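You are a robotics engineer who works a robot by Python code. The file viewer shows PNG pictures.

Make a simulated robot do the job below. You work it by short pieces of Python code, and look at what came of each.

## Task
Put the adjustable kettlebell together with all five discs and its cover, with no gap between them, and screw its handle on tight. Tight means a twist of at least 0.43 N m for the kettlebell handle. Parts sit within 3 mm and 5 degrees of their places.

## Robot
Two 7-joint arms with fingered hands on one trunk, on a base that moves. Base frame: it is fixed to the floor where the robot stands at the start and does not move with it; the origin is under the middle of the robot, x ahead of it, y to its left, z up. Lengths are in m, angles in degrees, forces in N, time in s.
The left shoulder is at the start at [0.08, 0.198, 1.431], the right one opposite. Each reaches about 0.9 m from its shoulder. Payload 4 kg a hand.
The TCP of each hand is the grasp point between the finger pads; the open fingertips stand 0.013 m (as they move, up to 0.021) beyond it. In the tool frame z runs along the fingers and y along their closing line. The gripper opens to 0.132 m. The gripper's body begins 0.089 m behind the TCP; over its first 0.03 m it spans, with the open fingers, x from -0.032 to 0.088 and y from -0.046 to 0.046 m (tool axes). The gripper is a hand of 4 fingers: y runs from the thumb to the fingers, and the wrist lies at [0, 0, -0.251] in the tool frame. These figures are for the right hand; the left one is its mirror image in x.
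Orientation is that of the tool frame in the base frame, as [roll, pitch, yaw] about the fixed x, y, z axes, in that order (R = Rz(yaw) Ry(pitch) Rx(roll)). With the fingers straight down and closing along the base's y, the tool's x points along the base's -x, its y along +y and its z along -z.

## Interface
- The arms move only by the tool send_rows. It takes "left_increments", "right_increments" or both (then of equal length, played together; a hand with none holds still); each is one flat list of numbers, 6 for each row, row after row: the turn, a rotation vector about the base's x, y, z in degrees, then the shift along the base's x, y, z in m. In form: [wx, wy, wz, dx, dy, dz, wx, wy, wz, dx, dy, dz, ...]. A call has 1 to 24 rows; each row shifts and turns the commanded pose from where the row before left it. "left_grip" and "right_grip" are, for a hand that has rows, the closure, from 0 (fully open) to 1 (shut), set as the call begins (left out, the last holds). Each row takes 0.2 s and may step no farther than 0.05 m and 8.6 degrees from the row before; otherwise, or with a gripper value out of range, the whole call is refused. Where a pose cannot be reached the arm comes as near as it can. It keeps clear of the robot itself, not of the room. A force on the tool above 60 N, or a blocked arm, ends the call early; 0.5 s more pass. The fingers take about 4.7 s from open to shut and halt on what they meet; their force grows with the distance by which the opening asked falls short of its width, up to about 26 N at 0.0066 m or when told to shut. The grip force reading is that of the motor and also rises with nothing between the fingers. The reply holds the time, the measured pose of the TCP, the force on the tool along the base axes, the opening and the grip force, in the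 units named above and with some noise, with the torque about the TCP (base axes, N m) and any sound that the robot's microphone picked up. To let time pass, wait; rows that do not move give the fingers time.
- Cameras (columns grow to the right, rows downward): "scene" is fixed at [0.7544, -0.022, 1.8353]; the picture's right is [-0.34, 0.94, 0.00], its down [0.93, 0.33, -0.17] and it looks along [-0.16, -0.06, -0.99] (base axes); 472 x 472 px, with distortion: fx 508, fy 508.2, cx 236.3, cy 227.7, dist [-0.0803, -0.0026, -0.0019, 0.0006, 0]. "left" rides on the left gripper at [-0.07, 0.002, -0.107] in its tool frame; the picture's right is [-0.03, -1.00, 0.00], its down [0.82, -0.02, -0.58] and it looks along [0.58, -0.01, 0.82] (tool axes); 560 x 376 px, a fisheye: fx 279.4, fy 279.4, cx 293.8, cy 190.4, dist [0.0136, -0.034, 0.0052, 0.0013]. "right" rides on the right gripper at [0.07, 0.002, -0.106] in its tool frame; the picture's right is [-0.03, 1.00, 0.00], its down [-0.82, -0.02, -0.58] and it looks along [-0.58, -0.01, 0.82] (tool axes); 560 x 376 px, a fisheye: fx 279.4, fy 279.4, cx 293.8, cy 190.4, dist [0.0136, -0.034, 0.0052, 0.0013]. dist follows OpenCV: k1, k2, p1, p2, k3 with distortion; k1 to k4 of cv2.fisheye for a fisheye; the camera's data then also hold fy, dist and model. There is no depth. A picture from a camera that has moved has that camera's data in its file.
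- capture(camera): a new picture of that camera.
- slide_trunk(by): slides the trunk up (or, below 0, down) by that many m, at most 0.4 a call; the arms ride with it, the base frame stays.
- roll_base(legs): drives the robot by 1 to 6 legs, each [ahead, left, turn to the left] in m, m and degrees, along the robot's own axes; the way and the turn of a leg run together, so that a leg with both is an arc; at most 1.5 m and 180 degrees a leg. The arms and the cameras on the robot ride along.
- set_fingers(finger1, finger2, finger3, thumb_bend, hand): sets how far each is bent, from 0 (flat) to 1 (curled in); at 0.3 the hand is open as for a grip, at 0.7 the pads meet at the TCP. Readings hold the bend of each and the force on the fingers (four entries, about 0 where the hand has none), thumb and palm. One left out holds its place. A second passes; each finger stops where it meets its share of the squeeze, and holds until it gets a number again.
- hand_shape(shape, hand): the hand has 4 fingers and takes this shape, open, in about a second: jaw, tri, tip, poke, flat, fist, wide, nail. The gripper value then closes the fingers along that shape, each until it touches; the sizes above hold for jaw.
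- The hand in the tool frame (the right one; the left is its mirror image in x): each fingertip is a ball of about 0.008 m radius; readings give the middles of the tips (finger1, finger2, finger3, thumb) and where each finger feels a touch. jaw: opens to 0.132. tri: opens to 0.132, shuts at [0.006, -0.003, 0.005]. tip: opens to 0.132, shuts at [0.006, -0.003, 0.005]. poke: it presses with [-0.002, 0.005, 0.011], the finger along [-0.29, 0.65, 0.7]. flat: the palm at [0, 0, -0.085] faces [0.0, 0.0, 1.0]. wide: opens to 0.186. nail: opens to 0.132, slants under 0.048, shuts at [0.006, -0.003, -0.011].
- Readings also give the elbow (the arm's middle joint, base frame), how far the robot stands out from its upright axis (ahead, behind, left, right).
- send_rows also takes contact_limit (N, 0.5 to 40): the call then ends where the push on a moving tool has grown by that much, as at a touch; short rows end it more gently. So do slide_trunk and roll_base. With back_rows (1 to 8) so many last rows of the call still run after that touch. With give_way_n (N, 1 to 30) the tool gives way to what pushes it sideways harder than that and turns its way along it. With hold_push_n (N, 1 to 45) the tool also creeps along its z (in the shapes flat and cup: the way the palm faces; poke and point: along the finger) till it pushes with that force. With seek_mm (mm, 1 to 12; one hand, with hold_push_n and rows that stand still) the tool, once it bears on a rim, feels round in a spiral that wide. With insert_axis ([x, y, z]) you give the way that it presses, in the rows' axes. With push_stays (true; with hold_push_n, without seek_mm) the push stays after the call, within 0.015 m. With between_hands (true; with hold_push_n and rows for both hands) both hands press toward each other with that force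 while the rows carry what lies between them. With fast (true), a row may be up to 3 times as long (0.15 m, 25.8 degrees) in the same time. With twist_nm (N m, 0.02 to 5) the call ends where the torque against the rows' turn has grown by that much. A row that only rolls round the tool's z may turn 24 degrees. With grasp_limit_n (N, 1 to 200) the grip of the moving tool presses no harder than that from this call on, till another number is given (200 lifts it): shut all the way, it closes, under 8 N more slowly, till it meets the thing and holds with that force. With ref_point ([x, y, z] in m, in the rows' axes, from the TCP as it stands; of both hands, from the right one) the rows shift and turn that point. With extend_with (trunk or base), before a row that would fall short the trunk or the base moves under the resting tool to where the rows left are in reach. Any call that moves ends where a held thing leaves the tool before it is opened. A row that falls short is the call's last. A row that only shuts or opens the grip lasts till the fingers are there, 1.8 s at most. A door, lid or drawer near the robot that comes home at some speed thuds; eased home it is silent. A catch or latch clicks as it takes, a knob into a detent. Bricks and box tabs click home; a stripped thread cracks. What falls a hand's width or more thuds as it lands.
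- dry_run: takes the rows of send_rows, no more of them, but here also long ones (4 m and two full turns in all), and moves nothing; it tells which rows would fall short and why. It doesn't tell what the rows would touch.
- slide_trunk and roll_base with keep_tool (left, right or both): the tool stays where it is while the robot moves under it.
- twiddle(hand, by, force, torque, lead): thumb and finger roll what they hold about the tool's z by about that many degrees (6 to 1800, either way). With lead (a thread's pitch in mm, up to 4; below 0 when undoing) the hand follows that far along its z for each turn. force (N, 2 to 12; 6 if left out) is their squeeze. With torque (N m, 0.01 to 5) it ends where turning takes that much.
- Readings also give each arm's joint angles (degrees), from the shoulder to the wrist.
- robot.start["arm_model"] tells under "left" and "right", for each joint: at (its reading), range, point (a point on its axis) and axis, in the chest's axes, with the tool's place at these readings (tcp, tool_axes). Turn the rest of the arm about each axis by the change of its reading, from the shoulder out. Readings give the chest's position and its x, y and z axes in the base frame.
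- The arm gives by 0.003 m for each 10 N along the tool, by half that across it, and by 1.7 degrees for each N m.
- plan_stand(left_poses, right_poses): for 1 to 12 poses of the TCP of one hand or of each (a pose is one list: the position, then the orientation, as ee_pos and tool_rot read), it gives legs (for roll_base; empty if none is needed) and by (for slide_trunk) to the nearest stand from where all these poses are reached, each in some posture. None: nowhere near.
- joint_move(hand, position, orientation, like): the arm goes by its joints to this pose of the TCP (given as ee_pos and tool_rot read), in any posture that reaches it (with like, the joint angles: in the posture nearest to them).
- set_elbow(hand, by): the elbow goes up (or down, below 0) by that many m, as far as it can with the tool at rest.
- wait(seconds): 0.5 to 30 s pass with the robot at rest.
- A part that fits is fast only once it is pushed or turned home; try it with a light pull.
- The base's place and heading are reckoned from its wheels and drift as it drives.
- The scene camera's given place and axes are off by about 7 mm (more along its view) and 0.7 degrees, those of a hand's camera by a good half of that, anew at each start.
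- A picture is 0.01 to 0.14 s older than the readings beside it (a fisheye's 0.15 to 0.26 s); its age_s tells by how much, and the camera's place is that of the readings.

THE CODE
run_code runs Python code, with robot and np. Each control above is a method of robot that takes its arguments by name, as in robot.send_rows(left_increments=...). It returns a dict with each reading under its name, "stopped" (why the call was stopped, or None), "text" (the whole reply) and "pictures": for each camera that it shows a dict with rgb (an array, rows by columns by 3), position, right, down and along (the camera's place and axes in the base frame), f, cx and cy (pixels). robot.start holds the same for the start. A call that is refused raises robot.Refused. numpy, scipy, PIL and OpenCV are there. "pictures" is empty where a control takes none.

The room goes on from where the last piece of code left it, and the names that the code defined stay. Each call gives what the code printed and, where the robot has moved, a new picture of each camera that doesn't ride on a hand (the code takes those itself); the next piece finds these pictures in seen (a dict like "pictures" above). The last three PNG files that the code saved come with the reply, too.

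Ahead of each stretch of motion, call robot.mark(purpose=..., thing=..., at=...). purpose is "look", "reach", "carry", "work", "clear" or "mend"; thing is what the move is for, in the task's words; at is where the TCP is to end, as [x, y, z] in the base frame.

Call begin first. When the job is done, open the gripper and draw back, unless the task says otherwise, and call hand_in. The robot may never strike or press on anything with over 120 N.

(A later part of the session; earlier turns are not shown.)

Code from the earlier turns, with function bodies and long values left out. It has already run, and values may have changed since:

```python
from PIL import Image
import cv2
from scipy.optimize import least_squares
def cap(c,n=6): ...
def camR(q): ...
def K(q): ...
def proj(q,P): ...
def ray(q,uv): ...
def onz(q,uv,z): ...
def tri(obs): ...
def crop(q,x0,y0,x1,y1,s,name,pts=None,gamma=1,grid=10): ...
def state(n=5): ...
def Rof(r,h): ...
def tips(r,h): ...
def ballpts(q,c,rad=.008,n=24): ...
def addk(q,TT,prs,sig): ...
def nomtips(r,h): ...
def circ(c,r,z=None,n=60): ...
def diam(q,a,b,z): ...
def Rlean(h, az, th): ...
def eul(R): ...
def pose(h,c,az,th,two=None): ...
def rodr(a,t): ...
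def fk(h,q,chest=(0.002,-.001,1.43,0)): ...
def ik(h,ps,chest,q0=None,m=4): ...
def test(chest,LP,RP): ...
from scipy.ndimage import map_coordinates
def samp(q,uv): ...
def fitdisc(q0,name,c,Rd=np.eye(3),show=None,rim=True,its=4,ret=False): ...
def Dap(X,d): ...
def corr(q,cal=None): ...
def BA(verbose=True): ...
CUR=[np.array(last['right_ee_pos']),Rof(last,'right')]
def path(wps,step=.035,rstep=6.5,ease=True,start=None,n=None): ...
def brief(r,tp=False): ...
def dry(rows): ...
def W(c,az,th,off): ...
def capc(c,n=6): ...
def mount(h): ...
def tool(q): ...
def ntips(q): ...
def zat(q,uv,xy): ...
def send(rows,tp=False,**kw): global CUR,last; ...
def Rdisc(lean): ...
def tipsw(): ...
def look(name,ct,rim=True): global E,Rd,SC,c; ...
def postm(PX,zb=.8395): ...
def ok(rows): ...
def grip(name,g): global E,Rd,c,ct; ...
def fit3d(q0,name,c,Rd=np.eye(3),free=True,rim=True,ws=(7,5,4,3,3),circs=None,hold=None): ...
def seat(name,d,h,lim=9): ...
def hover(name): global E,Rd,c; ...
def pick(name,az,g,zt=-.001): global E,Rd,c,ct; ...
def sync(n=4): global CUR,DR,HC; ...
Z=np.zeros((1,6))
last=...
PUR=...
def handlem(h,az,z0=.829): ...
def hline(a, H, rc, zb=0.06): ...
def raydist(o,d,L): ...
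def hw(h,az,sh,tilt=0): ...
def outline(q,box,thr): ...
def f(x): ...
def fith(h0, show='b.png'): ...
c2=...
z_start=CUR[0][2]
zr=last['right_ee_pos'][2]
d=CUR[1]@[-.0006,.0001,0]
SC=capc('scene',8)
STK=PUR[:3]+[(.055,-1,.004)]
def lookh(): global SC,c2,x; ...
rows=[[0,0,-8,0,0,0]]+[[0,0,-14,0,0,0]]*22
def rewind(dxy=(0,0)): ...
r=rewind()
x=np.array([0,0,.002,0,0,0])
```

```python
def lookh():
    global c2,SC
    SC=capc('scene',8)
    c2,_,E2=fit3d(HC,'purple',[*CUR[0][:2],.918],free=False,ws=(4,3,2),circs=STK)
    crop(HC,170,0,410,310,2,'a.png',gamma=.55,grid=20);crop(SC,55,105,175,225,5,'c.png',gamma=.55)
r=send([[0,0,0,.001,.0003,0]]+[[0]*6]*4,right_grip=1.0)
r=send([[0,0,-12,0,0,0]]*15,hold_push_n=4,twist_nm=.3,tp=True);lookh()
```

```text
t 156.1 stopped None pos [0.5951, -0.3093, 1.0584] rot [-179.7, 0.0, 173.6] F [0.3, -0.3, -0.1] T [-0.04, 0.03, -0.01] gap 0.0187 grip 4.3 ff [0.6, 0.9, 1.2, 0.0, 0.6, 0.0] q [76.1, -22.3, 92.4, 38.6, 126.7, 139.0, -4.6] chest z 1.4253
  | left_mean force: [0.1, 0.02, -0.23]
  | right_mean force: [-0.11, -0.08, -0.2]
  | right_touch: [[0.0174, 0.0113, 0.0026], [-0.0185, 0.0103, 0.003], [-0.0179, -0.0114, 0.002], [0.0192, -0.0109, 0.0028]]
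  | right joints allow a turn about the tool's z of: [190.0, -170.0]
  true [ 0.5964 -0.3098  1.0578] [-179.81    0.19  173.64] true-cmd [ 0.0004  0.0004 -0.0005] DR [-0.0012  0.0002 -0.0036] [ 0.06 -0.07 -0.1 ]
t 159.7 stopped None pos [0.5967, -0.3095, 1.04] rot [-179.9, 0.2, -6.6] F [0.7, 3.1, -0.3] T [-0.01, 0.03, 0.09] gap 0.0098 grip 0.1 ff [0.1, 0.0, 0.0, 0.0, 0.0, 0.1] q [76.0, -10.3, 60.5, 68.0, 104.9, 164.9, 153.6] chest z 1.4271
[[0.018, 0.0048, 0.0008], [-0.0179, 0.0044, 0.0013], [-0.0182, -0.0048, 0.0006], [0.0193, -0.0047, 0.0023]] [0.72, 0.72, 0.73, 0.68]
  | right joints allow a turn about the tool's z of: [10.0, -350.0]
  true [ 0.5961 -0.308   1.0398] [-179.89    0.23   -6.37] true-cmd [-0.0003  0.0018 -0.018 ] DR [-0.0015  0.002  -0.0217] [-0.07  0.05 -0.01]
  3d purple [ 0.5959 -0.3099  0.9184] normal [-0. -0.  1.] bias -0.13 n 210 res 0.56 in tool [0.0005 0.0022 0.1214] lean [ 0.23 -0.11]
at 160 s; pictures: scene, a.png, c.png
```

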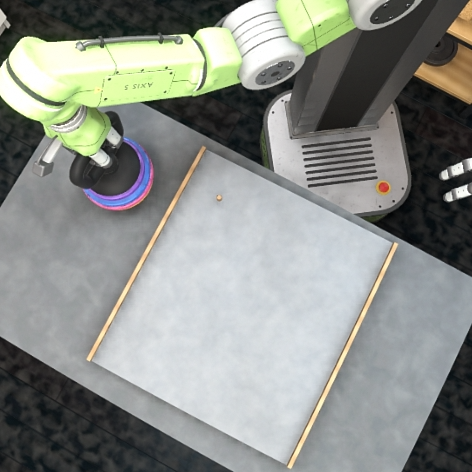

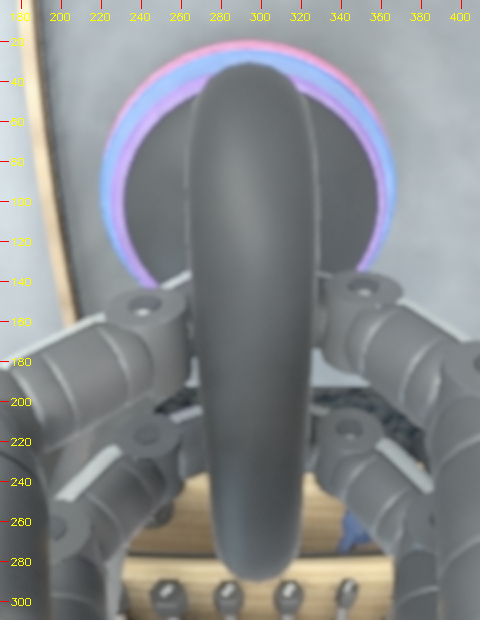

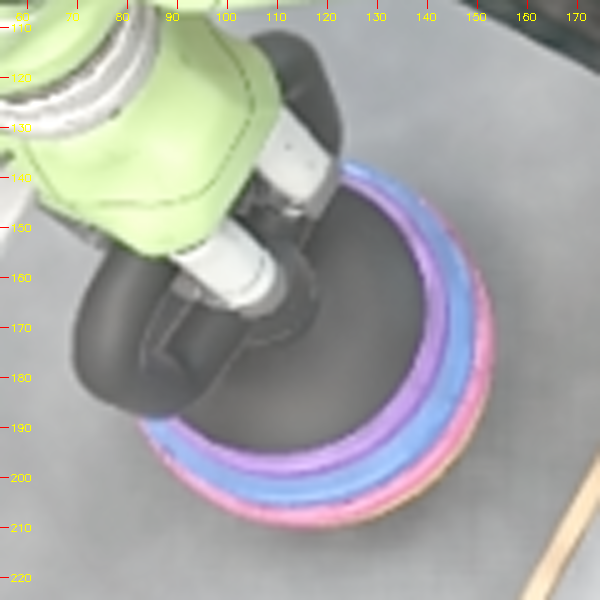

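```python
def rewind(dxy=(0,0),up=0):
    rows=[[0]*6]+([[0,0,0,dxy[0],dxy[1],up]] if up else [])+[[0,0,2,0,0,.012],[0,0,6,0,0,.012],[0,0,8,0,0,.008]]+[[0,0,148/8,0,0,0]]*8+[[0,0,8,*((0,0) if up else dxy),-.008],[0,0,6,0,0,-.012],[0,0,2,0,0,-.012],[0]*6]
    if ok(rows): return send(rows,right_grip=.72)
r=rewind((0,-.0015),.0195);lookh()
e=(c2-CUR[0])@CUR[1]
if not r['stopped'] and abs(e[0])<.003 and abs(e[1])<.003 and .139<e[2]<.1455:
    r=send(Z,right_grip=1.0,tp=True)
```

```text
17 every row is in reach
t 163.9 stopped None pos [0.5957, -0.3124, 1.062] rot [-179.7, -0.1, 173.8] F [0.6, 0.6, -0.6] T [-0.01, -0.01, -0.02] gap 0.0513 grip 0.0 ff [0.0, 0.0, 0.0, 0.0, 0.0, 0.0] q [76.1, -19.9, 88.1, 43.5, 121.8, 145.3, -9.8] chest z 1.4223
  | right joints allow a turn about the tool's z of: [190.0, -160.0]
  true [ 0.597  -0.313   1.0638] [-179.78    0.06  173.89] true-cmd [ 0.0008 -0.0035  0.0045] DR [-0.0006 -0.0015 -0.0172] [-0.09  0.19  0.26]
  3d purple [ 0.5978 -0.3118  0.9115] normal [ 0. -0.  1.] bias 0.3 n 226 res 0.43 in tool [-0.0005  0.0019  0.1522] lean [ 0.06 -0.22]
at 164 s; pictures: scene, a.png, c.png
```

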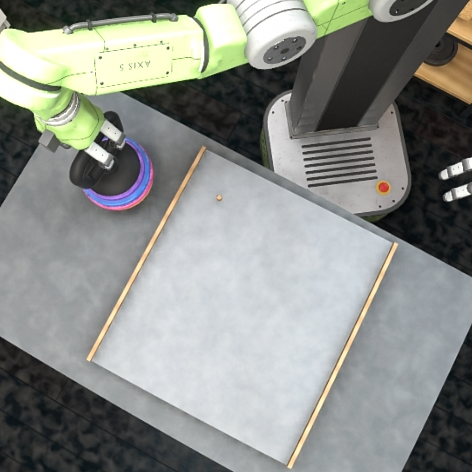

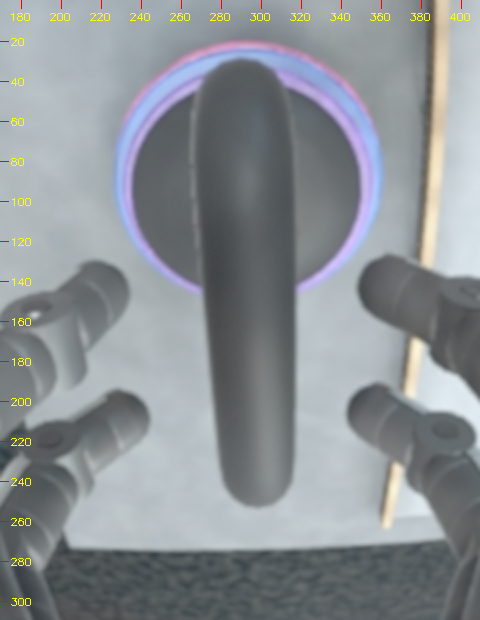

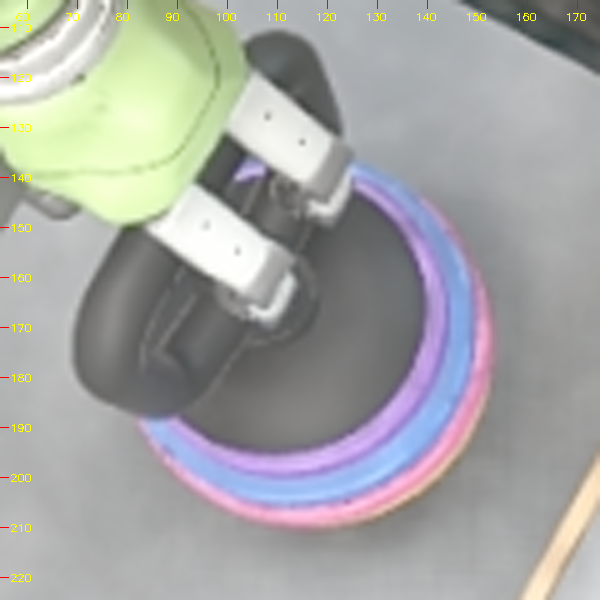

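```python
r=send([[0,0,0,.0003,.002,-.0005],[0]*6],right_grip=.82);lookh()
e=(c2-CUR[0])@CUR[1]
if not r['stopped'] and abs(e[0])<.003 and abs(e[1])<.002 and .139<e[2]<.1455:
    r=send(Z,right_grip=1.0,tp=True);lookh()
```

```text
t 164.8 stopped None pos [0.5955, -0.3092, 1.0625] rot [-179.6, -0.1, 173.7] F [-0.6, 0.0, 0.0] T [-0.01, 0.01, -0.03] gap 0.0343 grip 9.5 ff [0.0, 0.1, 0.0, 0.0, 0.0, 0.1] q [75.9, -20.5, 88.1, 44.0, 121.8, 145.2, -9.4] chest z 1.4223
  | right joints allow a turn about the tool's z of: [190.0, -160.0]
  true [ 0.5979 -0.3104  1.0627] [-179.63    0.    173.68] true-cmd [ 0.0006  0.0006 -0.0006] DR [ 0.     -0.0009 -0.0178] [-0.14  0.07 -0.21]
  3d purple [ 0.5983 -0.3109  0.9177] normal [ 0. -0.  1.] bias 0.34 n 220 res 0.48 in tool [-0.0005  0.0006  0.145 ] lean [ 0.   -0.37]
t 166.7 stopped None pos [0.596, -0.3093, 1.0608] rot [-179.7, -0.2, 173.7] F [-1.1, -0.9, -3.7] T [0.0, 0.03, -0.02] gap 0.0196 grip 25.9 ff [22.7, 22.7, 22.0, 0.0, 24.5, 0.1] q [75.9, -20.5, 88.1, 44.0, 121.8, 145.2, -9.3] chest z 1.4226
[[0.0181, 0.0158, 0.0046], [-0.0169, 0.0161, 0.0034], [-0.0179, -0.016, 0.0041], [0.0182, -0.0158, 0.004]] [0.66, 0.66, 0.65, 0.64]
  | left_mean force: [0.04, 0.27, -0.05]
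  | right_mean force: [-0.39, -0.52, -0.04]
  | right_touch: [[0.0183, 0.0107, 0.0035], [-0.0175, 0.0104, 0.0041], [-0.018, -0.0122, 0.004], [0.0187, -0.0125, 0.0034]]
  | right joints allow a turn about the tool's z of: [190.0, -160.0]
  true [ 0.597  -0.3102  1.0618] [-179.78   -0.09  173.62] true-cmd [-0.0009  0.0002 -0.0009] DR [-0.0008 -0.0007 -0.0187] [ 0.15  0.08 -0.06]
  3d purple [ 0.5976 -0.31    0.9193] normal [-0. -0.  1.] bias 0.36 n 205 res 0.55 in tool [-0.0008  0.0009  0.1424] lean [-0.09 -0.22]
at 167 s; pictures: scene, a.png, c.png
```

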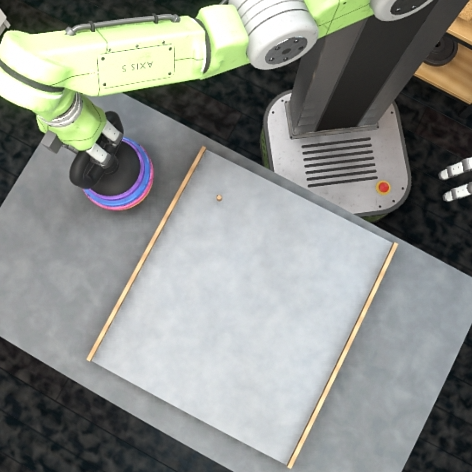

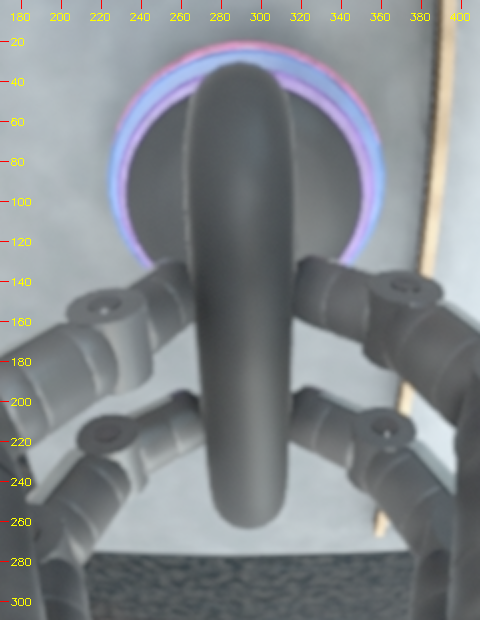

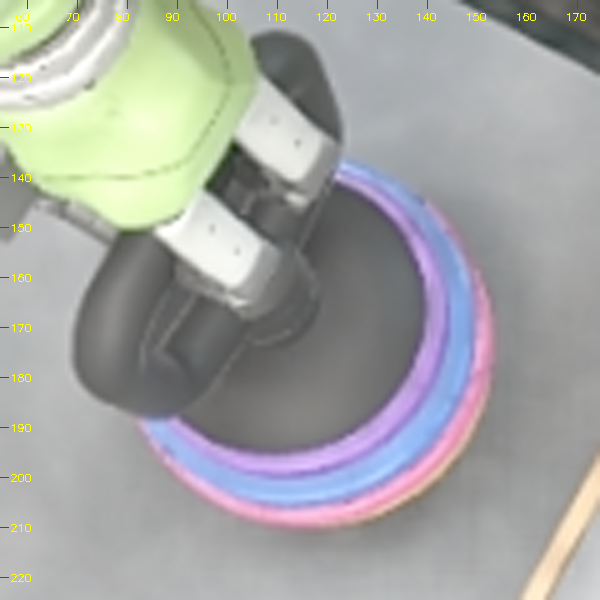

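```python
def screw(extra=.0012,tw=.3):
    rows=[[0,0,-180/22,0,0,-.001/22-(extra/3 if i<3 else 0)] for i in range(22)]
    return send(rows,twist_nm=tw,tp=True)
r=screw();lookh()
```

```text
t 171.5 stopped None pos [0.5969, -0.3106, 1.0599] rot [-179.7, 0.4, -6.6] F [-1.3, -3.3, -0.7] T [-0.05, -0.07, 0.05] gap 0.0196 grip 25.9 ff [24.3, 24.0, 21.8, 0.1, 23.5, 0.0] q [75.9, -12.5, 68.5, 61.9, 104.9, 164.8, 153.8] chest z 1.4298
[[0.0181, 0.0158, 0.0046], [-0.0169, 0.0161, 0.0034], [-0.0179, -0.016, 0.0041], [0.019, -0.0164, 0.0041]] [0.66, 0.66, 0.65, 0.64]
  | right_touch: [[0.0184, 0.0113, 0.0034], [-0.0185, 0.0103, 0.0041], [-0.0181, -0.0124, 0.0041], [0.0188, -0.0114, 0.0037]]
  | right joints allow a turn about the tool's z of: [10.0, -340.0]
  true [ 0.5962 -0.3091  1.06  ] [-179.76    0.47   -6.47] true-cmd [-0.0008  0.0011  0.0004] DR [-0.0017  0.0004 -0.0183] [ 0.08  0.56 -0.08]
  3d purple [ 0.5948 -0.3092  0.9177] normal [-0. -0.  1.] bias 0.21 n 226 res 0.58 in tool [-0.0003  0.0008  0.1423] lean [ 0.47 -0.24]
at 171 s; pictures: scene, a.png, c.png
```

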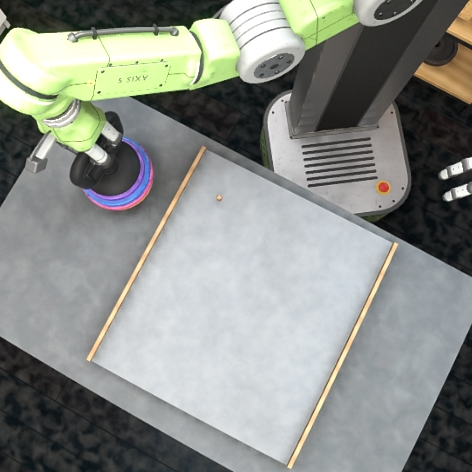

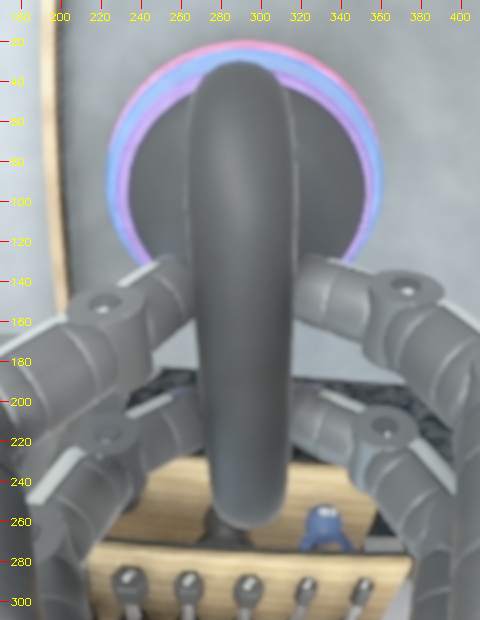

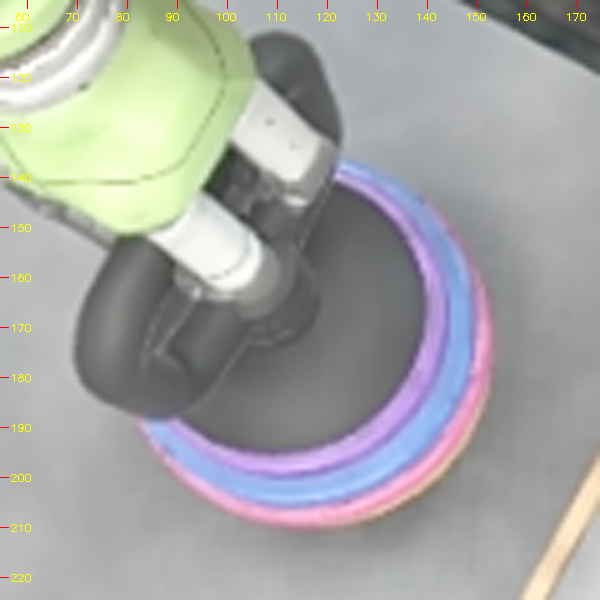

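```python
SCs=[SC]
def cycle(dxy=(0,0),dz=0):
    rows=[[0]*6,[0,0,2,0,0,.012],[0,0,6,0,0,.012],[0,0,8,0,0,.005]]+[[0,0,148/8,0,0,0]]*8+[[0,0,8,*dxy,-.009],[0,0,6,0,0,-.012],[0,0,2,0,0,-.008+dz],[0]*6,[0]*6]
    if not ok(rows): return
    r=send(rows,right_grip=.74);lookh();e=(c2-CUR[0])@CUR[1]
    if r['stopped'] or abs(e[0])>.004 or abs(e[1])>.004 or not .137<e[2]<.146: return
    d=CUR[1]@[e[0]+.0005,e[1]-.0006,0]
    if np.linalg.norm(d)>.0012: send([[0,0,0,d[0],d[1],0]],right_grip=.82)
    r=send(Z,right_grip=1.0)
    if r['right_grip_force']<20: return
    r=screw(extra=np.clip(-r['right_ft_force'][2]*.0003,0,.0015));lookh();SCs.append(SC);return r
r=cycle(dz=-.001)
```

```text
17 every row is in reach
t 176.6 stopped None pos [0.5966, -0.3096, 1.0575] rot [180.0, -0.2, 173.7] F [0.4, 0.7, 0.0] T [0.05, 0.02, -0.01] gap 0.0493 grip 0.1 ff [0.1, 0.0, 0.0, 0.0, 0.0, 0.0] q [75.9, -22.0, 92.8, 37.7, 126.6, 139.0, -4.6] chest z 1.4246
  | left_mean force: [0.1, -0.13, -0.06]
  | right_mean force: [0.0, -0.18, -0.38]
  | right joints allow a turn about the tool's z of: [190.0, -170.0]
  true [ 0.5978 -0.309   1.0588] [179.96   0.01 173.85] true-cmd [ 0.0016  0.0001 -0.0002] DR [-0.      0.0005 -0.0185] [0.33 0.42 0.32]
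  3d purple [ 0.5978 -0.3095  0.9148] normal [ 0. -0.  1.] bias 0.33 n 218 res 0.42 in tool [ 0.     -0.0006  0.144 ] lean [0.01 0.04]
t 177.3 stopped None pos [0.5964, -0.3105, 1.0579] rot [180.0, -0.1, 173.7] F [-0.1, -0.6, 0.3] T [-0.01, 0.0, 0.01] gap 0.0383 grip 0.1 ff [0.0, 0.1, 0.0, 0.0, 0.1, 0.1] q [76.1, -21.8, 92.7, 37.5, 126.7, 139.0, -4.8] chest z 1.4246
  | right joints allow a turn about the tool's z of: [190.0, -160.0]
  true [ 0.5954 -0.3101  1.0587] [179.99  -0.03 173.8 ] true-cmd [-0.0017  0.     -0.0001] DR [-0.0018  0.0006 -0.0186] [-0.03  0.05 -0.04]
t 178.9 stopped None pos [0.5966, -0.3111, 1.0577] rot [180.0, -0.1, 173.8] F [-0.4, -1.9, 0.2] T [-0.01, -0.04, 0.08] gap 0.0209 grip 26.1 ff [20.5, 20.7, 18.9, 0.0, 24.2, 0.0] q [76.1, -22.1, 92.6, 37.8, 126.9, 138.7, -4.7] chest z 1.4251
  | left_mean force: [0.01, 0.16, 0.02]
  | right_mean force: [-0.06, -0.82, -0.07]
  | right_touch: [[0.0186, 0.0136, 0.0022], [-0.0174, 0.0115, 0.0017], [-0.0183, -0.0115, 0.0021], [0.0176, -0.0095, 0.0038]]
  | right joints allow a turn about the tool's z of: [190.0, -160.0]
  true [ 0.5977 -0.3117  1.0577] [-179.95   -0.11  173.98] true-cmd [ 0.0023 -0.0016 -0.001 ] DR [ 0.0005 -0.001  -0.0196] [-0.05  0.09  0.18]
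t 183.9 stopped None pos [0.5972, -0.3096, 1.0557] rot [-179.5, 0.2, -6.6] F [-0.3, 5.0, -2.5] T [0.03, -0.04, 0.05] gap 0.0208 grip 25.5 ff [20.1, 20.8, 19.9, 0.1, 24.7, 0.0] q [76.1, -14.7, 73.5, 57.1, 111.9, 157.5, 160.4] chest z 1.4257
[[0.0181, 0.0164, 0.0033], [-0.0183, 0.016, 0.0042], [-0.0185, -0.0152, 0.0027], [0.0179, -0.0136, 0.0036]] [0.65, 0.66, 0.67, 0.65]
  | right_touch: [[0.0181, 0.0116, 0.0018], [-0.0181, 0.0129, 0.0028], [-0.0179, -0.011, 0.0026], [0.0183, -0.0105, 0.0027]]
  | right joints allow a turn about the tool's z of: [10.0, -340.0]
  true [ 0.5974 -0.3099  1.0566] [-179.62    0.3    -6.46] true-cmd [-0.0003  0.0018 -0.0001] DR [ 0.0001  0.0008 -0.0197] [ 0.38  0.37 -0.44]
  3d purple [ 0.596  -0.3106  0.917 ] normal [-0. -0.  1.] bias 0.13 n 222 res 0.53 in tool [-0.0005  0.0018  0.1396] lean [ 0.3  -0.38]
at 184 s; pictures: scene, a.png, c.png
```

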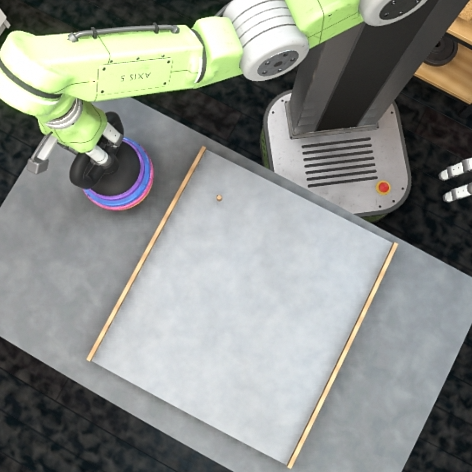

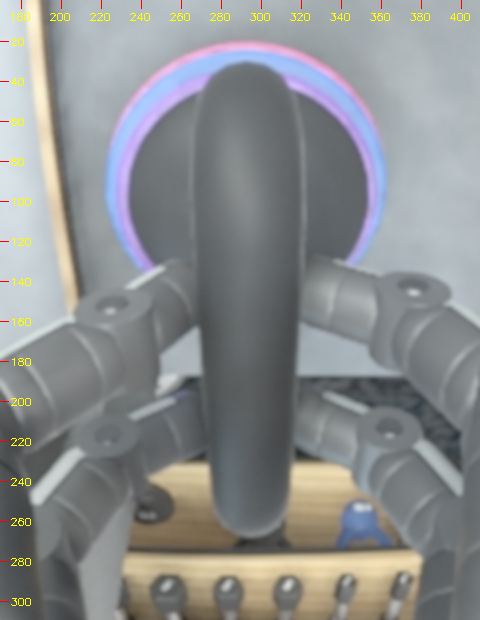

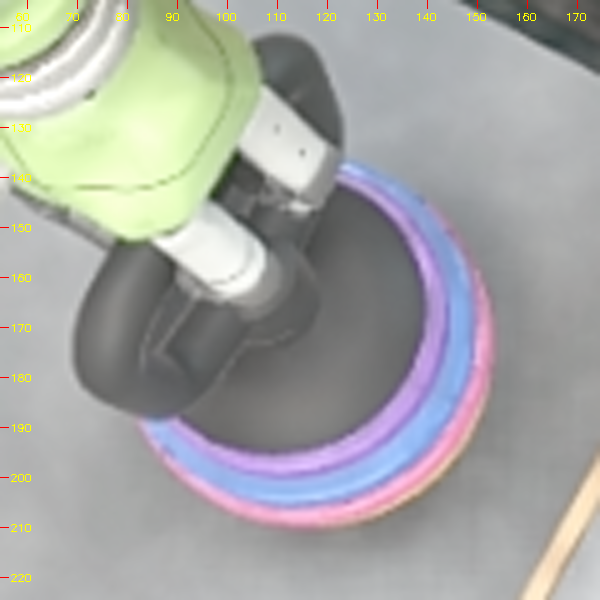

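```python
def cycle(dxy=(0,0),dz=0):
    rows=[[0]*6,[0,0,2,0,0,.012],[0,0,6,0,0,.012],[0,0,8,0,0,.006]]+[[0,0,148/8,0,0,0]]*8+[[0,0,8,*dxy,-.010],[0,0,6,0,0,-.012],[0,0,2,0,0,-.008+dz],[0]*6,[0]*6]
    if not ok(rows): return
    r=send(rows,right_grip=.74);lookh();e=(c2-CUR[0])@CUR[1]
    if r['stopped'] or abs(e[0])>.003 or abs(e[1])>.0025 or not .136<e[2]<.146: return
    r=send(Z,right_grip=1.0)
    if r['right_grip_force']<15: return
    r=screw(extra=np.clip(-r['right_ft_force'][2]*.0003,0,.0012)+.0003,tw=.25);lookh();SCs.append(SC);return r
r=cycle((0,.001),0)
```

```text
17 every row is in reach
t 189.4 stopped None pos [0.5955, -0.3101, 1.0608] rot [-179.9, 0.0, 173.6] F [0.5, -0.6, 0.2] T [-0.02, 0.0, 0.0] gap 0.0482 grip 0.1 ff [0.0, 0.0, 0.0, 0.0, 0.1, 0.0] q [76.0, -22.0, 93.3, 37.6, 126.1, 139.8, -5.2] chest z 1.4229
  | left_mean force: [-0.31, -0.44, 0.22]
  | right_mean force: [0.12, 0.0, -0.38]
  | right joints allow a turn about the tool's z of: [190.0, -170.0]
  true [ 0.5967 -0.3096  1.0599] [-179.75   -0.02  173.73] true-cmd [-0.0007 -0.0007  0.0033] DR [-0.0005  0.0001 -0.0164] [0.17 0.3  0.19]
  3d purple [ 0.5961 -0.3105  0.917 ] normal [ 0. -0.  1.] bias 0.3 n 211 res 0.39 in tool [ 0.0004 -0.0004  0.1429] lean [-0.02 -0.25]
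t 191.4 stopped None pos [0.5959, -0.3113, 1.0587] rot [179.9, -0.1, 173.6] F [0.5, -1.4, -0.2] T [-0.02, -0.02, -0.05] gap 0.0173 grip 26.0 ff [22.8, 23.7, 24.3, 0.0, 24.6, 0.0] q [76.0, -22.2, 93.2, 37.9, 126.2, 139.6, -5.0] chest z 1.4223
  | left_mean force: [-0.1, -0.07, -0.03]
  | right_mean force: [-0.14, -0.74, 0.0]
  | right_touch: [[0.0188, 0.0121, 0.0037], [-0.0183, 0.0109, 0.003], [-0.0195, -0.012, 0.0039], [0.0177, -0.0112, 0.0041]]
  | right joints allow a turn about the tool's z of: [190.0, -160.0]
  true [ 0.596  -0.3104  1.0586] [179.96  -0.09 173.68] true-cmd [-0.0007 -0.0008 -0.0013] DR [-0.0012 -0.0007 -0.0177] [ 0.3   0.04 -0.05]
t 196.3 stopped None pos [0.5967, -0.3091, 1.0567] rot [179.8, 0.5, -6.3] F [0.6, -2.5, -0.5] T [0.0, 0.0, 0.03] gap 0.0173 grip 26.0 ff [25.4, 25.2, 23.6, 0.1, 25.2, 0.0] q [75.8, -12.7, 68.5, 62.4, 104.6, 164.8, 153.5] chest z 1.4262
[[0.0178, 0.0161, 0.0046], [-0.0177, 0.0164, 0.0049], [-0.0175, -0.0165, 0.0046], [0.0189, -0.0148, 0.0052]] [0.65, 0.66, 0.66, 0.65]
  | right_touch: [[0.0187, 0.0122, 0.0042], [-0.0184, 0.0108, 0.0046], [-0.0194, -0.011, 0.0046], [0.0192, -0.0113, 0.0035]]
  | right joints allow a turn about the tool's z of: [10.0, -340.0]
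  true [ 0.5969 -0.31    1.0563] [179.95   0.36  -6.26] true-cmd [ 0.0009  0.0003 -0.0009] DR [-0.0003 -0.0004 -0.0186] [0.04 0.45 0.06]
  3d purple [ 0.596  -0.3103  0.9166] normal [-0. -0.  1.] bias 0.09 n 231 res 0.57 in tool [0.     0.0002 0.1397] lean [0.36 0.05]
at 196 s; pictures: scene, a.png, c.png
```

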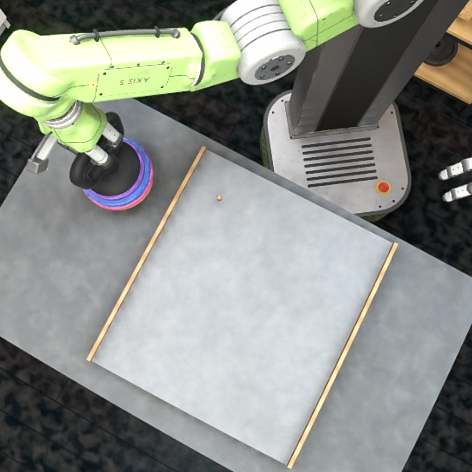

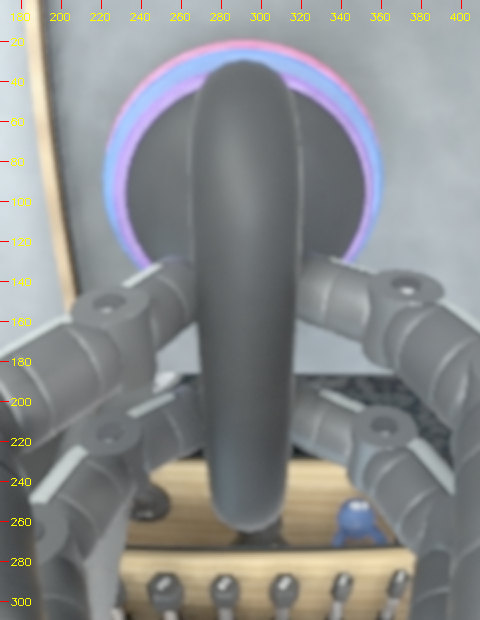

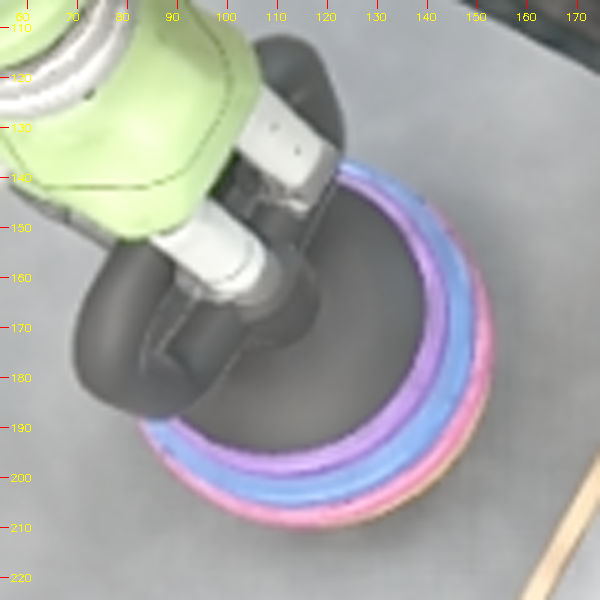

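```python
def shift(a,b,box):
    x0,y0,x1,y1=box;Y,X=np.mgrid[y0:y1,x0:x1];A=a['rgbf'].mean(2);B=b['rgbf'].mean(2)
    s=least_squares(lambda p:(map_coordinates(B,[Y+p[1],X+p[0]],order=3)*p[2]-A[Y,X]).ravel(),[0.05,0.05,1],loss='soft_l1',diff_step=1e-2);return s.x[:2]
pp=proj(corr(SC),[[.5965,-.31,1.05],[.5965,-.31,1.049]]);v=pp[1]-pp[0];print(v)
for a,b in zip(SCs[:-1],SCs[1:]):
    s1=shift(a,b,(64,166,82,192));s2=shift(a,b,(108,106,124,124));print(s1,s2,'mm',((s1+s2)/2)@v/(v@v),'stack',shift(a,b,(125,180,160,215)))
print('stack vs start',fit3d(SC,'purple',[.596,-.309,.92],free=False,ws=(3,2,2),circs=STK)[0])
```

```text
[0.1637 0.1999]
[-0.2445 -0.0632] [0.4408 0.3889] mm 0.728371579911644 stack [-0.0184  0.0098]
[0.061  0.0549] [0.2657 0.273 ] mm 0.8915829377843878 stack [ 0.0116 -0.0116]
  3d purple [ 0.5951 -0.3104  0.9084] normal [-0. -0.  1.] bias 0.15 n 250 res 0.41 in tool [-0.0008  0.0004  0.1479] lean [0.36 0.05]
stack vs start [ 0.5951 -0.3104  0.9084]
at 196 s; pictures: none, as the robot has not moved
```

```python
r=cycle((0,0.0),-.0025)
```

```text
17 every row is in reach
t 200.9 stopped None pos [0.5964, -0.309, 1.0566] rot [-179.8, 0.1, 174.0] F [-1.2, -0.2, -0.8] T [0.02, -0.01, -0.01] gap 0.0483 grip 0.1 ff [0.0, 0.1, 0.0, 0.0, 0.0, 0.1] q [75.9, -22.3, 91.8, 39.5, 126.4, 139.6, -5.2] chest z 1.4225
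  | left_mean force: [0.1, 0.22, 0.08]
  | right_mean force: [0.45, 0.26, -0.47]
  | right joints allow a turn about the tool's z of: [190.0, -170.0]
  true [ 0.5968 -0.3079  1.0558] [-179.88    0.34  174.09] true-cmd [-0.0002  0.0022  0.002 ] DR [-0.0005  0.0018 -0.0166] [-0.17  0.04  0.34]
  3d purple [ 0.5969 -0.3081  0.9171] normal [ 0. -0.  1.] bias 0.33 n 211 res 0.43 in tool [0.0007 0.0001 0.1387] lean [ 0.34 -0.12]
t 203.6 stopped None pos [0.5963, -0.3097, 1.0546] rot [-179.9, 0.0, 173.9] F [-0.9, 1.2, -4.3] T [0.03, -0.03, -0.01] gap 0.0169 grip 26.1 ff [23.1, 22.4, 21.9, 0.0, 22.7, 0.0] q [76.0, -22.1, 91.8, 39.2, 126.3, 139.7, -5.4] chest z 1.4226
  | left_mean force: [-0.05, 0.02, -0.07]
  | right_mean force: [-0.26, -0.19, 0.0]
  | right_touch: [[0.0184, 0.0117, 0.0029], [-0.0185, 0.0104, 0.0031], [-0.0194, -0.0122, 0.0028], [0.0197, -0.0104, 0.0028]]
  | right joints allow a turn about the tool's z of: [190.0, -160.0]
  true [ 0.5966 -0.3105  1.0544] [-179.99    0.06  173.94] true-cmd [-0.0001 -0.0026 -0.0015] DR [-0.0006 -0.0008 -0.018 ] [ 0.14  0.27 -0.14]
t 206.0 stopped stopped in row 10 (right hand): the torque grew by the amount asked; the commanded pose is now the measured one pos [0.5978, -0.3095, 1.0542] rot [-179.6, -0.1, 106.7] F [-0.7, -1.6, -0.1] T [-0.01, -0.04, -0.14] gap 0.0166 grip 27.0 ff [23.9, 22.8, 23.3, 0.0, 24.2, 0.1] q [75.8, -18.0, 81.1, 50.2, 118.2, 149.7, 54.0] chest z 1.4223
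[[0.0186, 0.015, 0.004], [-0.0182, 0.0144, 0.0045], [-0.0187, -0.0159, 0.0048], [0.0177, -0.0146, 0.0053]] [0.66, 0.67, 0.66, 0.65]
  | right_touch: [[0.0184, 0.0114, 0.0029], [-0.0173, 0.0102, 0.0028], [-0.0184, -0.0107, 0.0037], [0.0174, -0.0104, 0.0037]]
  | right joints allow a turn about the tool's z of: [130.0, -230.0]
  | stopped in row 10 (right hand): the torque grew by the amount asked; the commanded pose is now the measured one
  true [ 0.5966 -0.3093  1.0539] [-179.63   -0.07  106.85] true-cmd [-0.      0.0012  0.0021] DR [-0.0006  0.0004 -0.016 ] [  0.39   0.23 112.91]
  3d purple [ 0.5966 -0.3093  0.9173] normal [-0. -0.  1.] bias 0.35 n 219 res 0.31 in tool [-0.0001  0.0009  0.1366] lean [-0.07 -0.37]
at 206 s; pictures: scene, a.png, c.png
```

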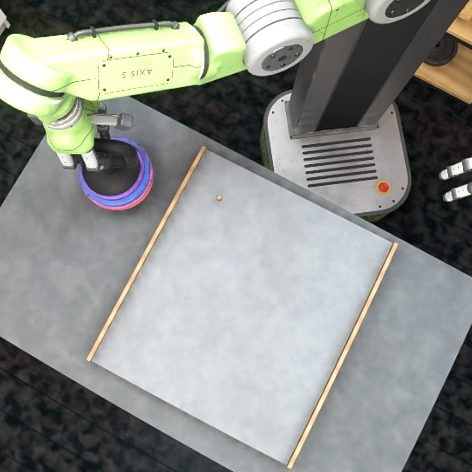

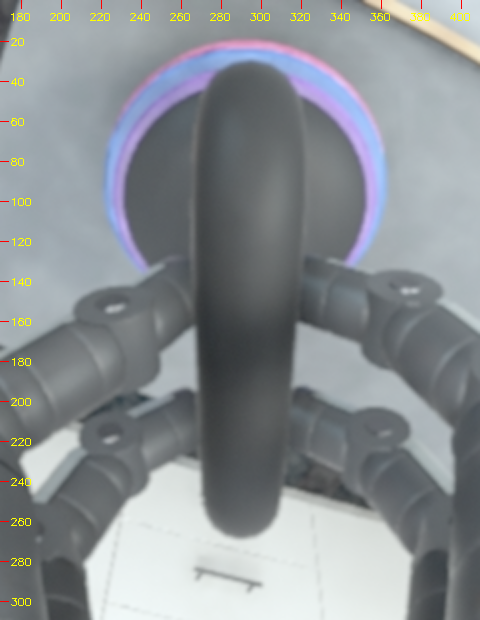

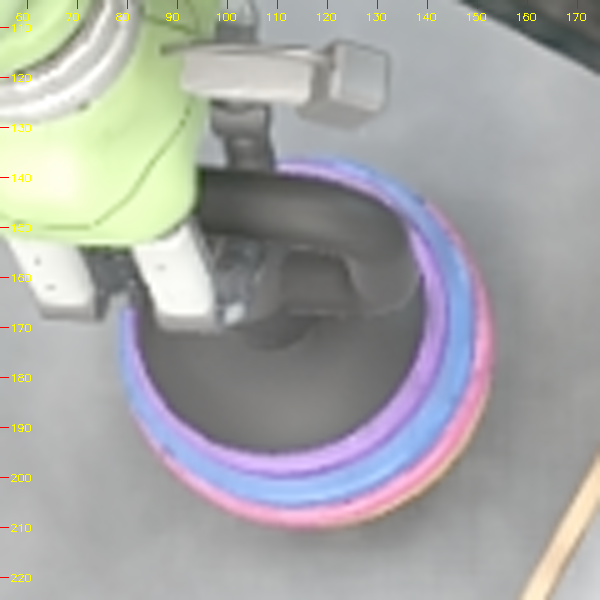

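```python
tz=last['right_ft_torque'][2]
r=send([[0,0,-2,0,0,0]]*4,twist_nm=.65-tz,tp=True);lookh()
```

```text
t 207.1 stopped None pos [0.5974, -0.3095, 1.0541] rot [-179.5, -0.1, 100.0] F [1.0, -2.0, -0.7] T [0.03, 0.01, 0.34] gap 0.0166 grip 25.5 ff [21.5, 25.4, 21.2, 0.1, 26.4, 0.0] q [75.8, -17.5, 79.8, 51.5, 116.8, 151.2, 59.5] chest z 1.4223
[[0.0186, 0.015, 0.004], [-0.0184, 0.0156, 0.0039], [-0.018, -0.015, 0.0042], [0.0177, -0.0146, 0.0053]] [0.66, 0.66, 0.66, 0.65]
  | right_touch: [[0.0181, 0.0104, 0.0021], [-0.0181, 0.0109, 0.0043], [-0.0177, -0.0102, 0.0028], [0.0173, -0.0111, 0.0026]]
  | right joints allow a turn about the tool's z of: [120.0, -240.0]
  true [ 0.5964 -0.31    1.0537] [-179.51   -0.12  100.02] true-cmd [-0.0002 -0.0007 -0.0002] DR [-0.0008 -0.0003 -0.0162] [0.02 0.12 1.17]
  3d purple [ 0.5968 -0.3101  0.9177] normal [-0. -0.  1.] bias 0.43 n 210 res 0.33 in tool [-0.0005  0.0015  0.1359] lean [-0.12 -0.49]
at 207 s; pictures: scene, a.png, c.png
```

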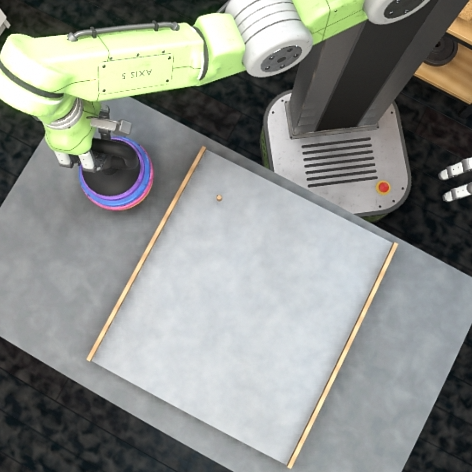

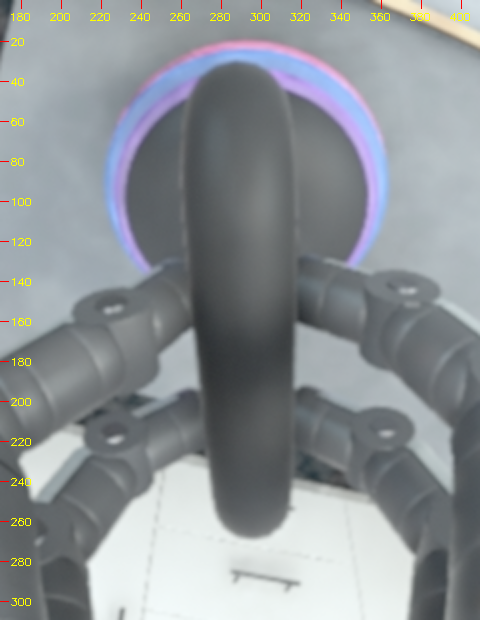

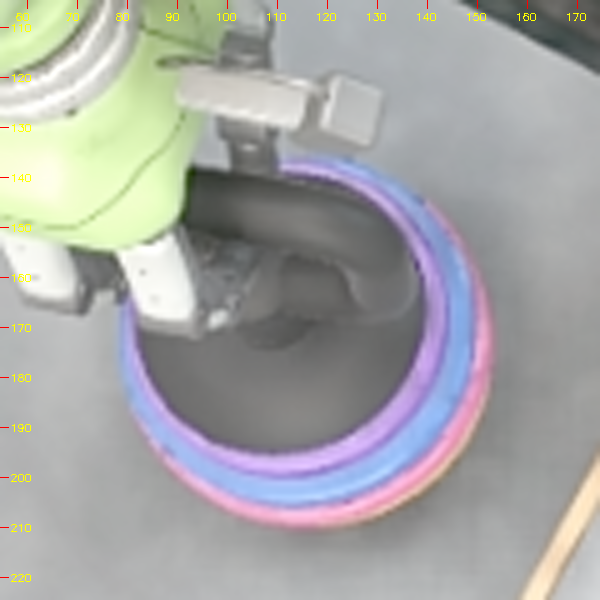

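```python
SCa=SC
for i in range(4):
    tz=last['right_ft_torque'][2]
    if tz>=.56 or (i and last['stopped']): break
    r=send([[0,0,-2,0,0,0]]*3,twist_nm=max(.15,.75-tz))
lookh()
```

```text
t 207.9 stopped None pos [0.5973, -0.3094, 1.0541] rot [-179.6, -0.2, 93.8] F [1.4, -2.7, 0.5] T [0.02, -0.07, 0.15] gap 0.0165 grip 26.1 ff [22.8, 24.0, 22.3, 0.0, 25.1, 0.1] q [75.9, -17.0, 78.6, 52.7, 115.8, 152.6, 64.4] chest z 1.4222
  | right_touch: [[0.0175, 0.0104, 0.0034], [-0.0185, 0.011, 0.0029], [-0.0175, -0.0102, 0.0029], [0.0182, -0.0108, 0.0027]]
  | right joints allow a turn about the tool's z of: [110.0, -250.0]
  true [ 0.5966 -0.3113  1.0545] [-179.6    -0.14   93.91] true-cmd [ 0.0002 -0.0013  0.0009] DR [-0.0006 -0.0016 -0.0154] [ 0.03 -0.08 -0.11]
t 208.8 stopped None pos [0.5973, -0.3094, 1.054] rot [-179.6, -0.1, 87.5] F [1.5, -2.3, 0.4] T [-0.04, -0.05, 0.09] gap 0.0165 grip 26.0 ff [23.3, 23.8, 22.6, 0.0, 24.7, 0.1] q [75.9, -17.3, 78.8, 52.2, 117.3, 150.8, 72.3] chest z 1.426
  | right_touch: [[0.0175, 0.0116, 0.0027], [-0.0175, 0.0114, 0.0033], [-0.0173, -0.0102, 0.0026], [0.0185, -0.0102, 0.0026]]
  | right joints allow a turn about the tool's z of: [110.0, -250.0]
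  true [ 0.5957 -0.3104  1.0539] [-179.57   -0.05   87.48] true-cmd [-0.0009  0.0008 -0.0007] DR [-0.0015 -0.0008 -0.0161] [-0.09  0.03 -0.43]
t 210.1 stopped None pos [0.5974, -0.3095, 1.0539] rot [-179.6, -0.1, 81.6] F [0.3, 0.0, -0.1] T [0.01, -0.05, 0.16] gap 0.0165 grip 26.4 ff [22.3, 23.6, 22.3, 0.1, 25.1, 0.1] q [75.9, -16.7, 77.3, 53.4, 116.3, 152.0, 77.1] chest z 1.426
  | right_touch: [[0.0181, 0.0107, 0.0018], [-0.0178, 0.0113, 0.0034], [-0.0181, -0.0098, 0.0021], [0.0184, -0.0106, 0.003]]
  | right joints allow a turn about the tool's z of: [100.0, -260.0]
  true [ 0.5964 -0.3102  1.0533] [-179.63   -0.04   81.68] true-cmd [ 0.0007  0.0002 -0.0006] DR [-0.0008 -0.0006 -0.0166] [-0.02 -0.06  0.2 ]
t 211.1 stopped None pos [0.5973, -0.3095, 1.0538] rot [-179.6, 0.1, 75.6] F [2.0, -1.8, -0.7] T [-0.03, -0.03, 0.2] gap 0.0166 grip 25.9 ff [22.5, 24.1, 21.6, 0.1, 24.8, 0.0] q [75.9, -16.2, 76.0, 54.8, 115.2, 153.2, 82.1] chest z 1.426
  | right_touch: [[0.0188, 0.0109, 0.0019], [-0.0178, 0.0114, 0.003], [-0.0182, -0.0106, 0.0031], [0.0194, -0.0097, 0.0027]]
  | right joints allow a turn about the tool's z of: [100.0, -260.0]
  true [ 0.596  -0.31    1.0536] [-179.55    0.07   75.68] true-cmd [-0.0005  0.0002  0.0003] DR [-0.0013 -0.0003 -0.0163] [-0.08  0.1   0.  ]
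  3d purple [ 0.5964 -0.3105  0.917 ] normal [-0. -0.  1.] bias 0.32 n 223 res 0.39 in tool [-0.0002  0.0017  0.1366] lean [ 0.07 -0.45]
at 211 s; pictures: scene, a.png, c.png
```

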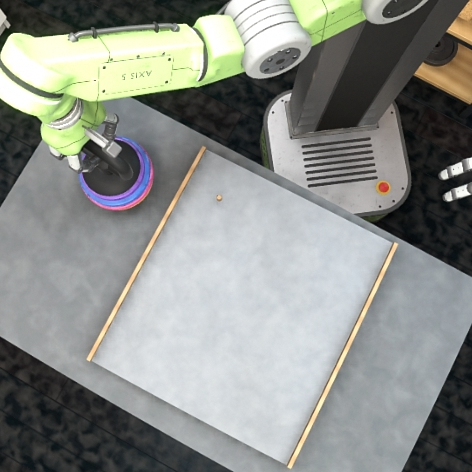

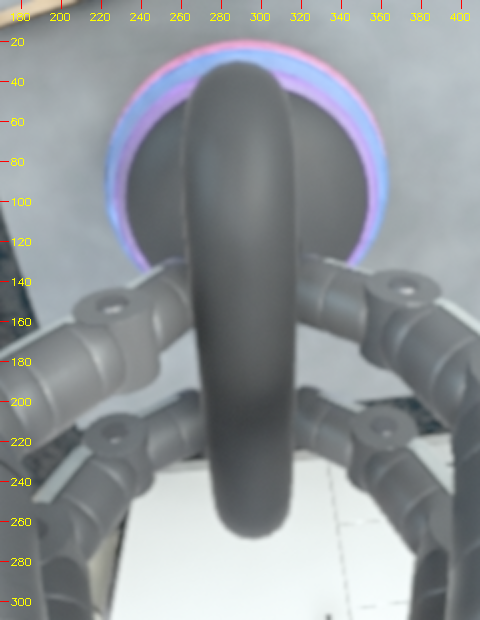

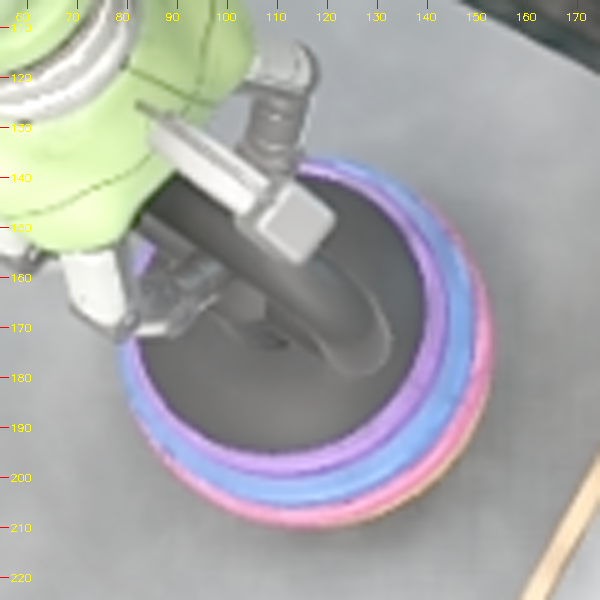

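```python
print(last['text'])
def unwrap(q,c,z0=.9205):
    q=corr(q);a=np.radians(np.arange(0,360,.25));rows=[]
    prof=[(r_,z0) for r_ in np.linspace(.052,.061,25)]+[(r_,z0-.016) for r_ in np.linspace(.061,.069,25)]+[(r_,z0-.032) for r_ in np.linspace(.069,.075,20)]
    for r_,z in prof:
        uv=proj(q,np.c_[c[0]+r_*np.cos(a),c[1]+r_*np.sin(a),np.full(len(a),z)]);rows.append(np.stack([map_coordinates(q['rgbf'][...,k],[uv[:,1],uv[:,0]],order=3) for k in range(3)],1))
    return np.array(rows)
U=[unwrap(s,[.5958,-.3088]) for s in SCs+[SCa,SC]]
Image.fromarray(np.vstack(U).clip(0,255).astype(np.uint8)).save('a.png')
def dimg(a,b): 
    d=(b['rgbf']-a['rgbf'])[120:220,65:165];return cv2.resize((128+4*d).clip(0,255).astype(np.uint8),None,fx=5,fy=5,interpolation=cv2.INTER_NEAREST)
Image.fromarray(np.hstack([dimg(SCs[-2],SCs[-1]),dimg(SCs[-1],SCa),dimg(SCa,SC)])).save('b.png')
crop(HC,200,10,380,150,7,'c.png',gamma=1.2,grid=20)
```

```text
time: 211.1
left_ee_pos: [0.4119, 0.3182, 1.0394]
left_tool_rot: [179.9, -0.1, -151.8]
left_ft_force: [-0.2, -0.6, 0.0]
left_ft_torque: [-0.02, 0.02, -0.04]
left_finger_gap: 0.1321
left_grip_force: 0.1
left_shape: jaw
left_bend: [0.3, 0.3, 0.3, 0.3]
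left_finger forces: [0.1, 0.1, 0.0, 0.0, 0.0, 0.0]
left_fingertips: [[-0.0184, 0.0742, 0.0049], [0.0189, 0.0742, 0.0051], [0.0185, -0.0745, 0.0044], [-0.018, -0.0744, 0.0046]]
left_joint angles: [-33.0, -51.8, 83.0, 83.3, 116.1, 152.5, -121.0]
left_elbow: [0.1171, 0.3438, 1.2]
right_ee_pos: [0.5973, -0.3095, 1.0538]
right_tool_rot: [-179.6, 0.1, 75.6]
right_ft_force: [2.0, -1.8, -0.7]
right_ft_torque: [-0.03, -0.03, 0.2]
right_finger_gap: 0.0166
right_grip_force: 25.9
right_shape: wide
right_bend: [0.66, 0.66, 0.66, 0.65]
right_finger forces: [22.5, 24.1, 21.6, 0.1, 24.8, 0.0]
right_fingertips: [[0.0186, 0.015, 0.004], [-0.0184, 0.0156, 0.0039], [-0.018, -0.015, 0.0042], [0.0189, -0.0148, 0.005]]
right_touch: [[0.0188, 0.0109, 0.0019], [-0.0178, 0.0114, 0.003], [-0.0182, -0.0106, 0.0031], [0.0194, -0.0097, 0.0027]]
right_joint angles: [75.9, -16.2, 76.0, 54.8, 115.2, 153.2, 82.1]
right_elbow: [0.3973, -0.0907, 1.2096]
right joints allow a turn about the tool's z of: [100.0, -260.0]
trunk travel left (down, up): [-0.832, 0.008]
robot x, y, heading: [0.1551, 0.1292, 28.2]
stands out: [0.409, 0.275, 0.347, 0.657]
chest position: [0.1591, 0.1276, 1.426]
chest axes: [[0.8809, 0.4733, -0.0007], [-0.4733, 0.8809, 0.0018], [0.0015, -0.0013, 1.0]]
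at 211 s; pictures: a.png, b.png, c.png
```

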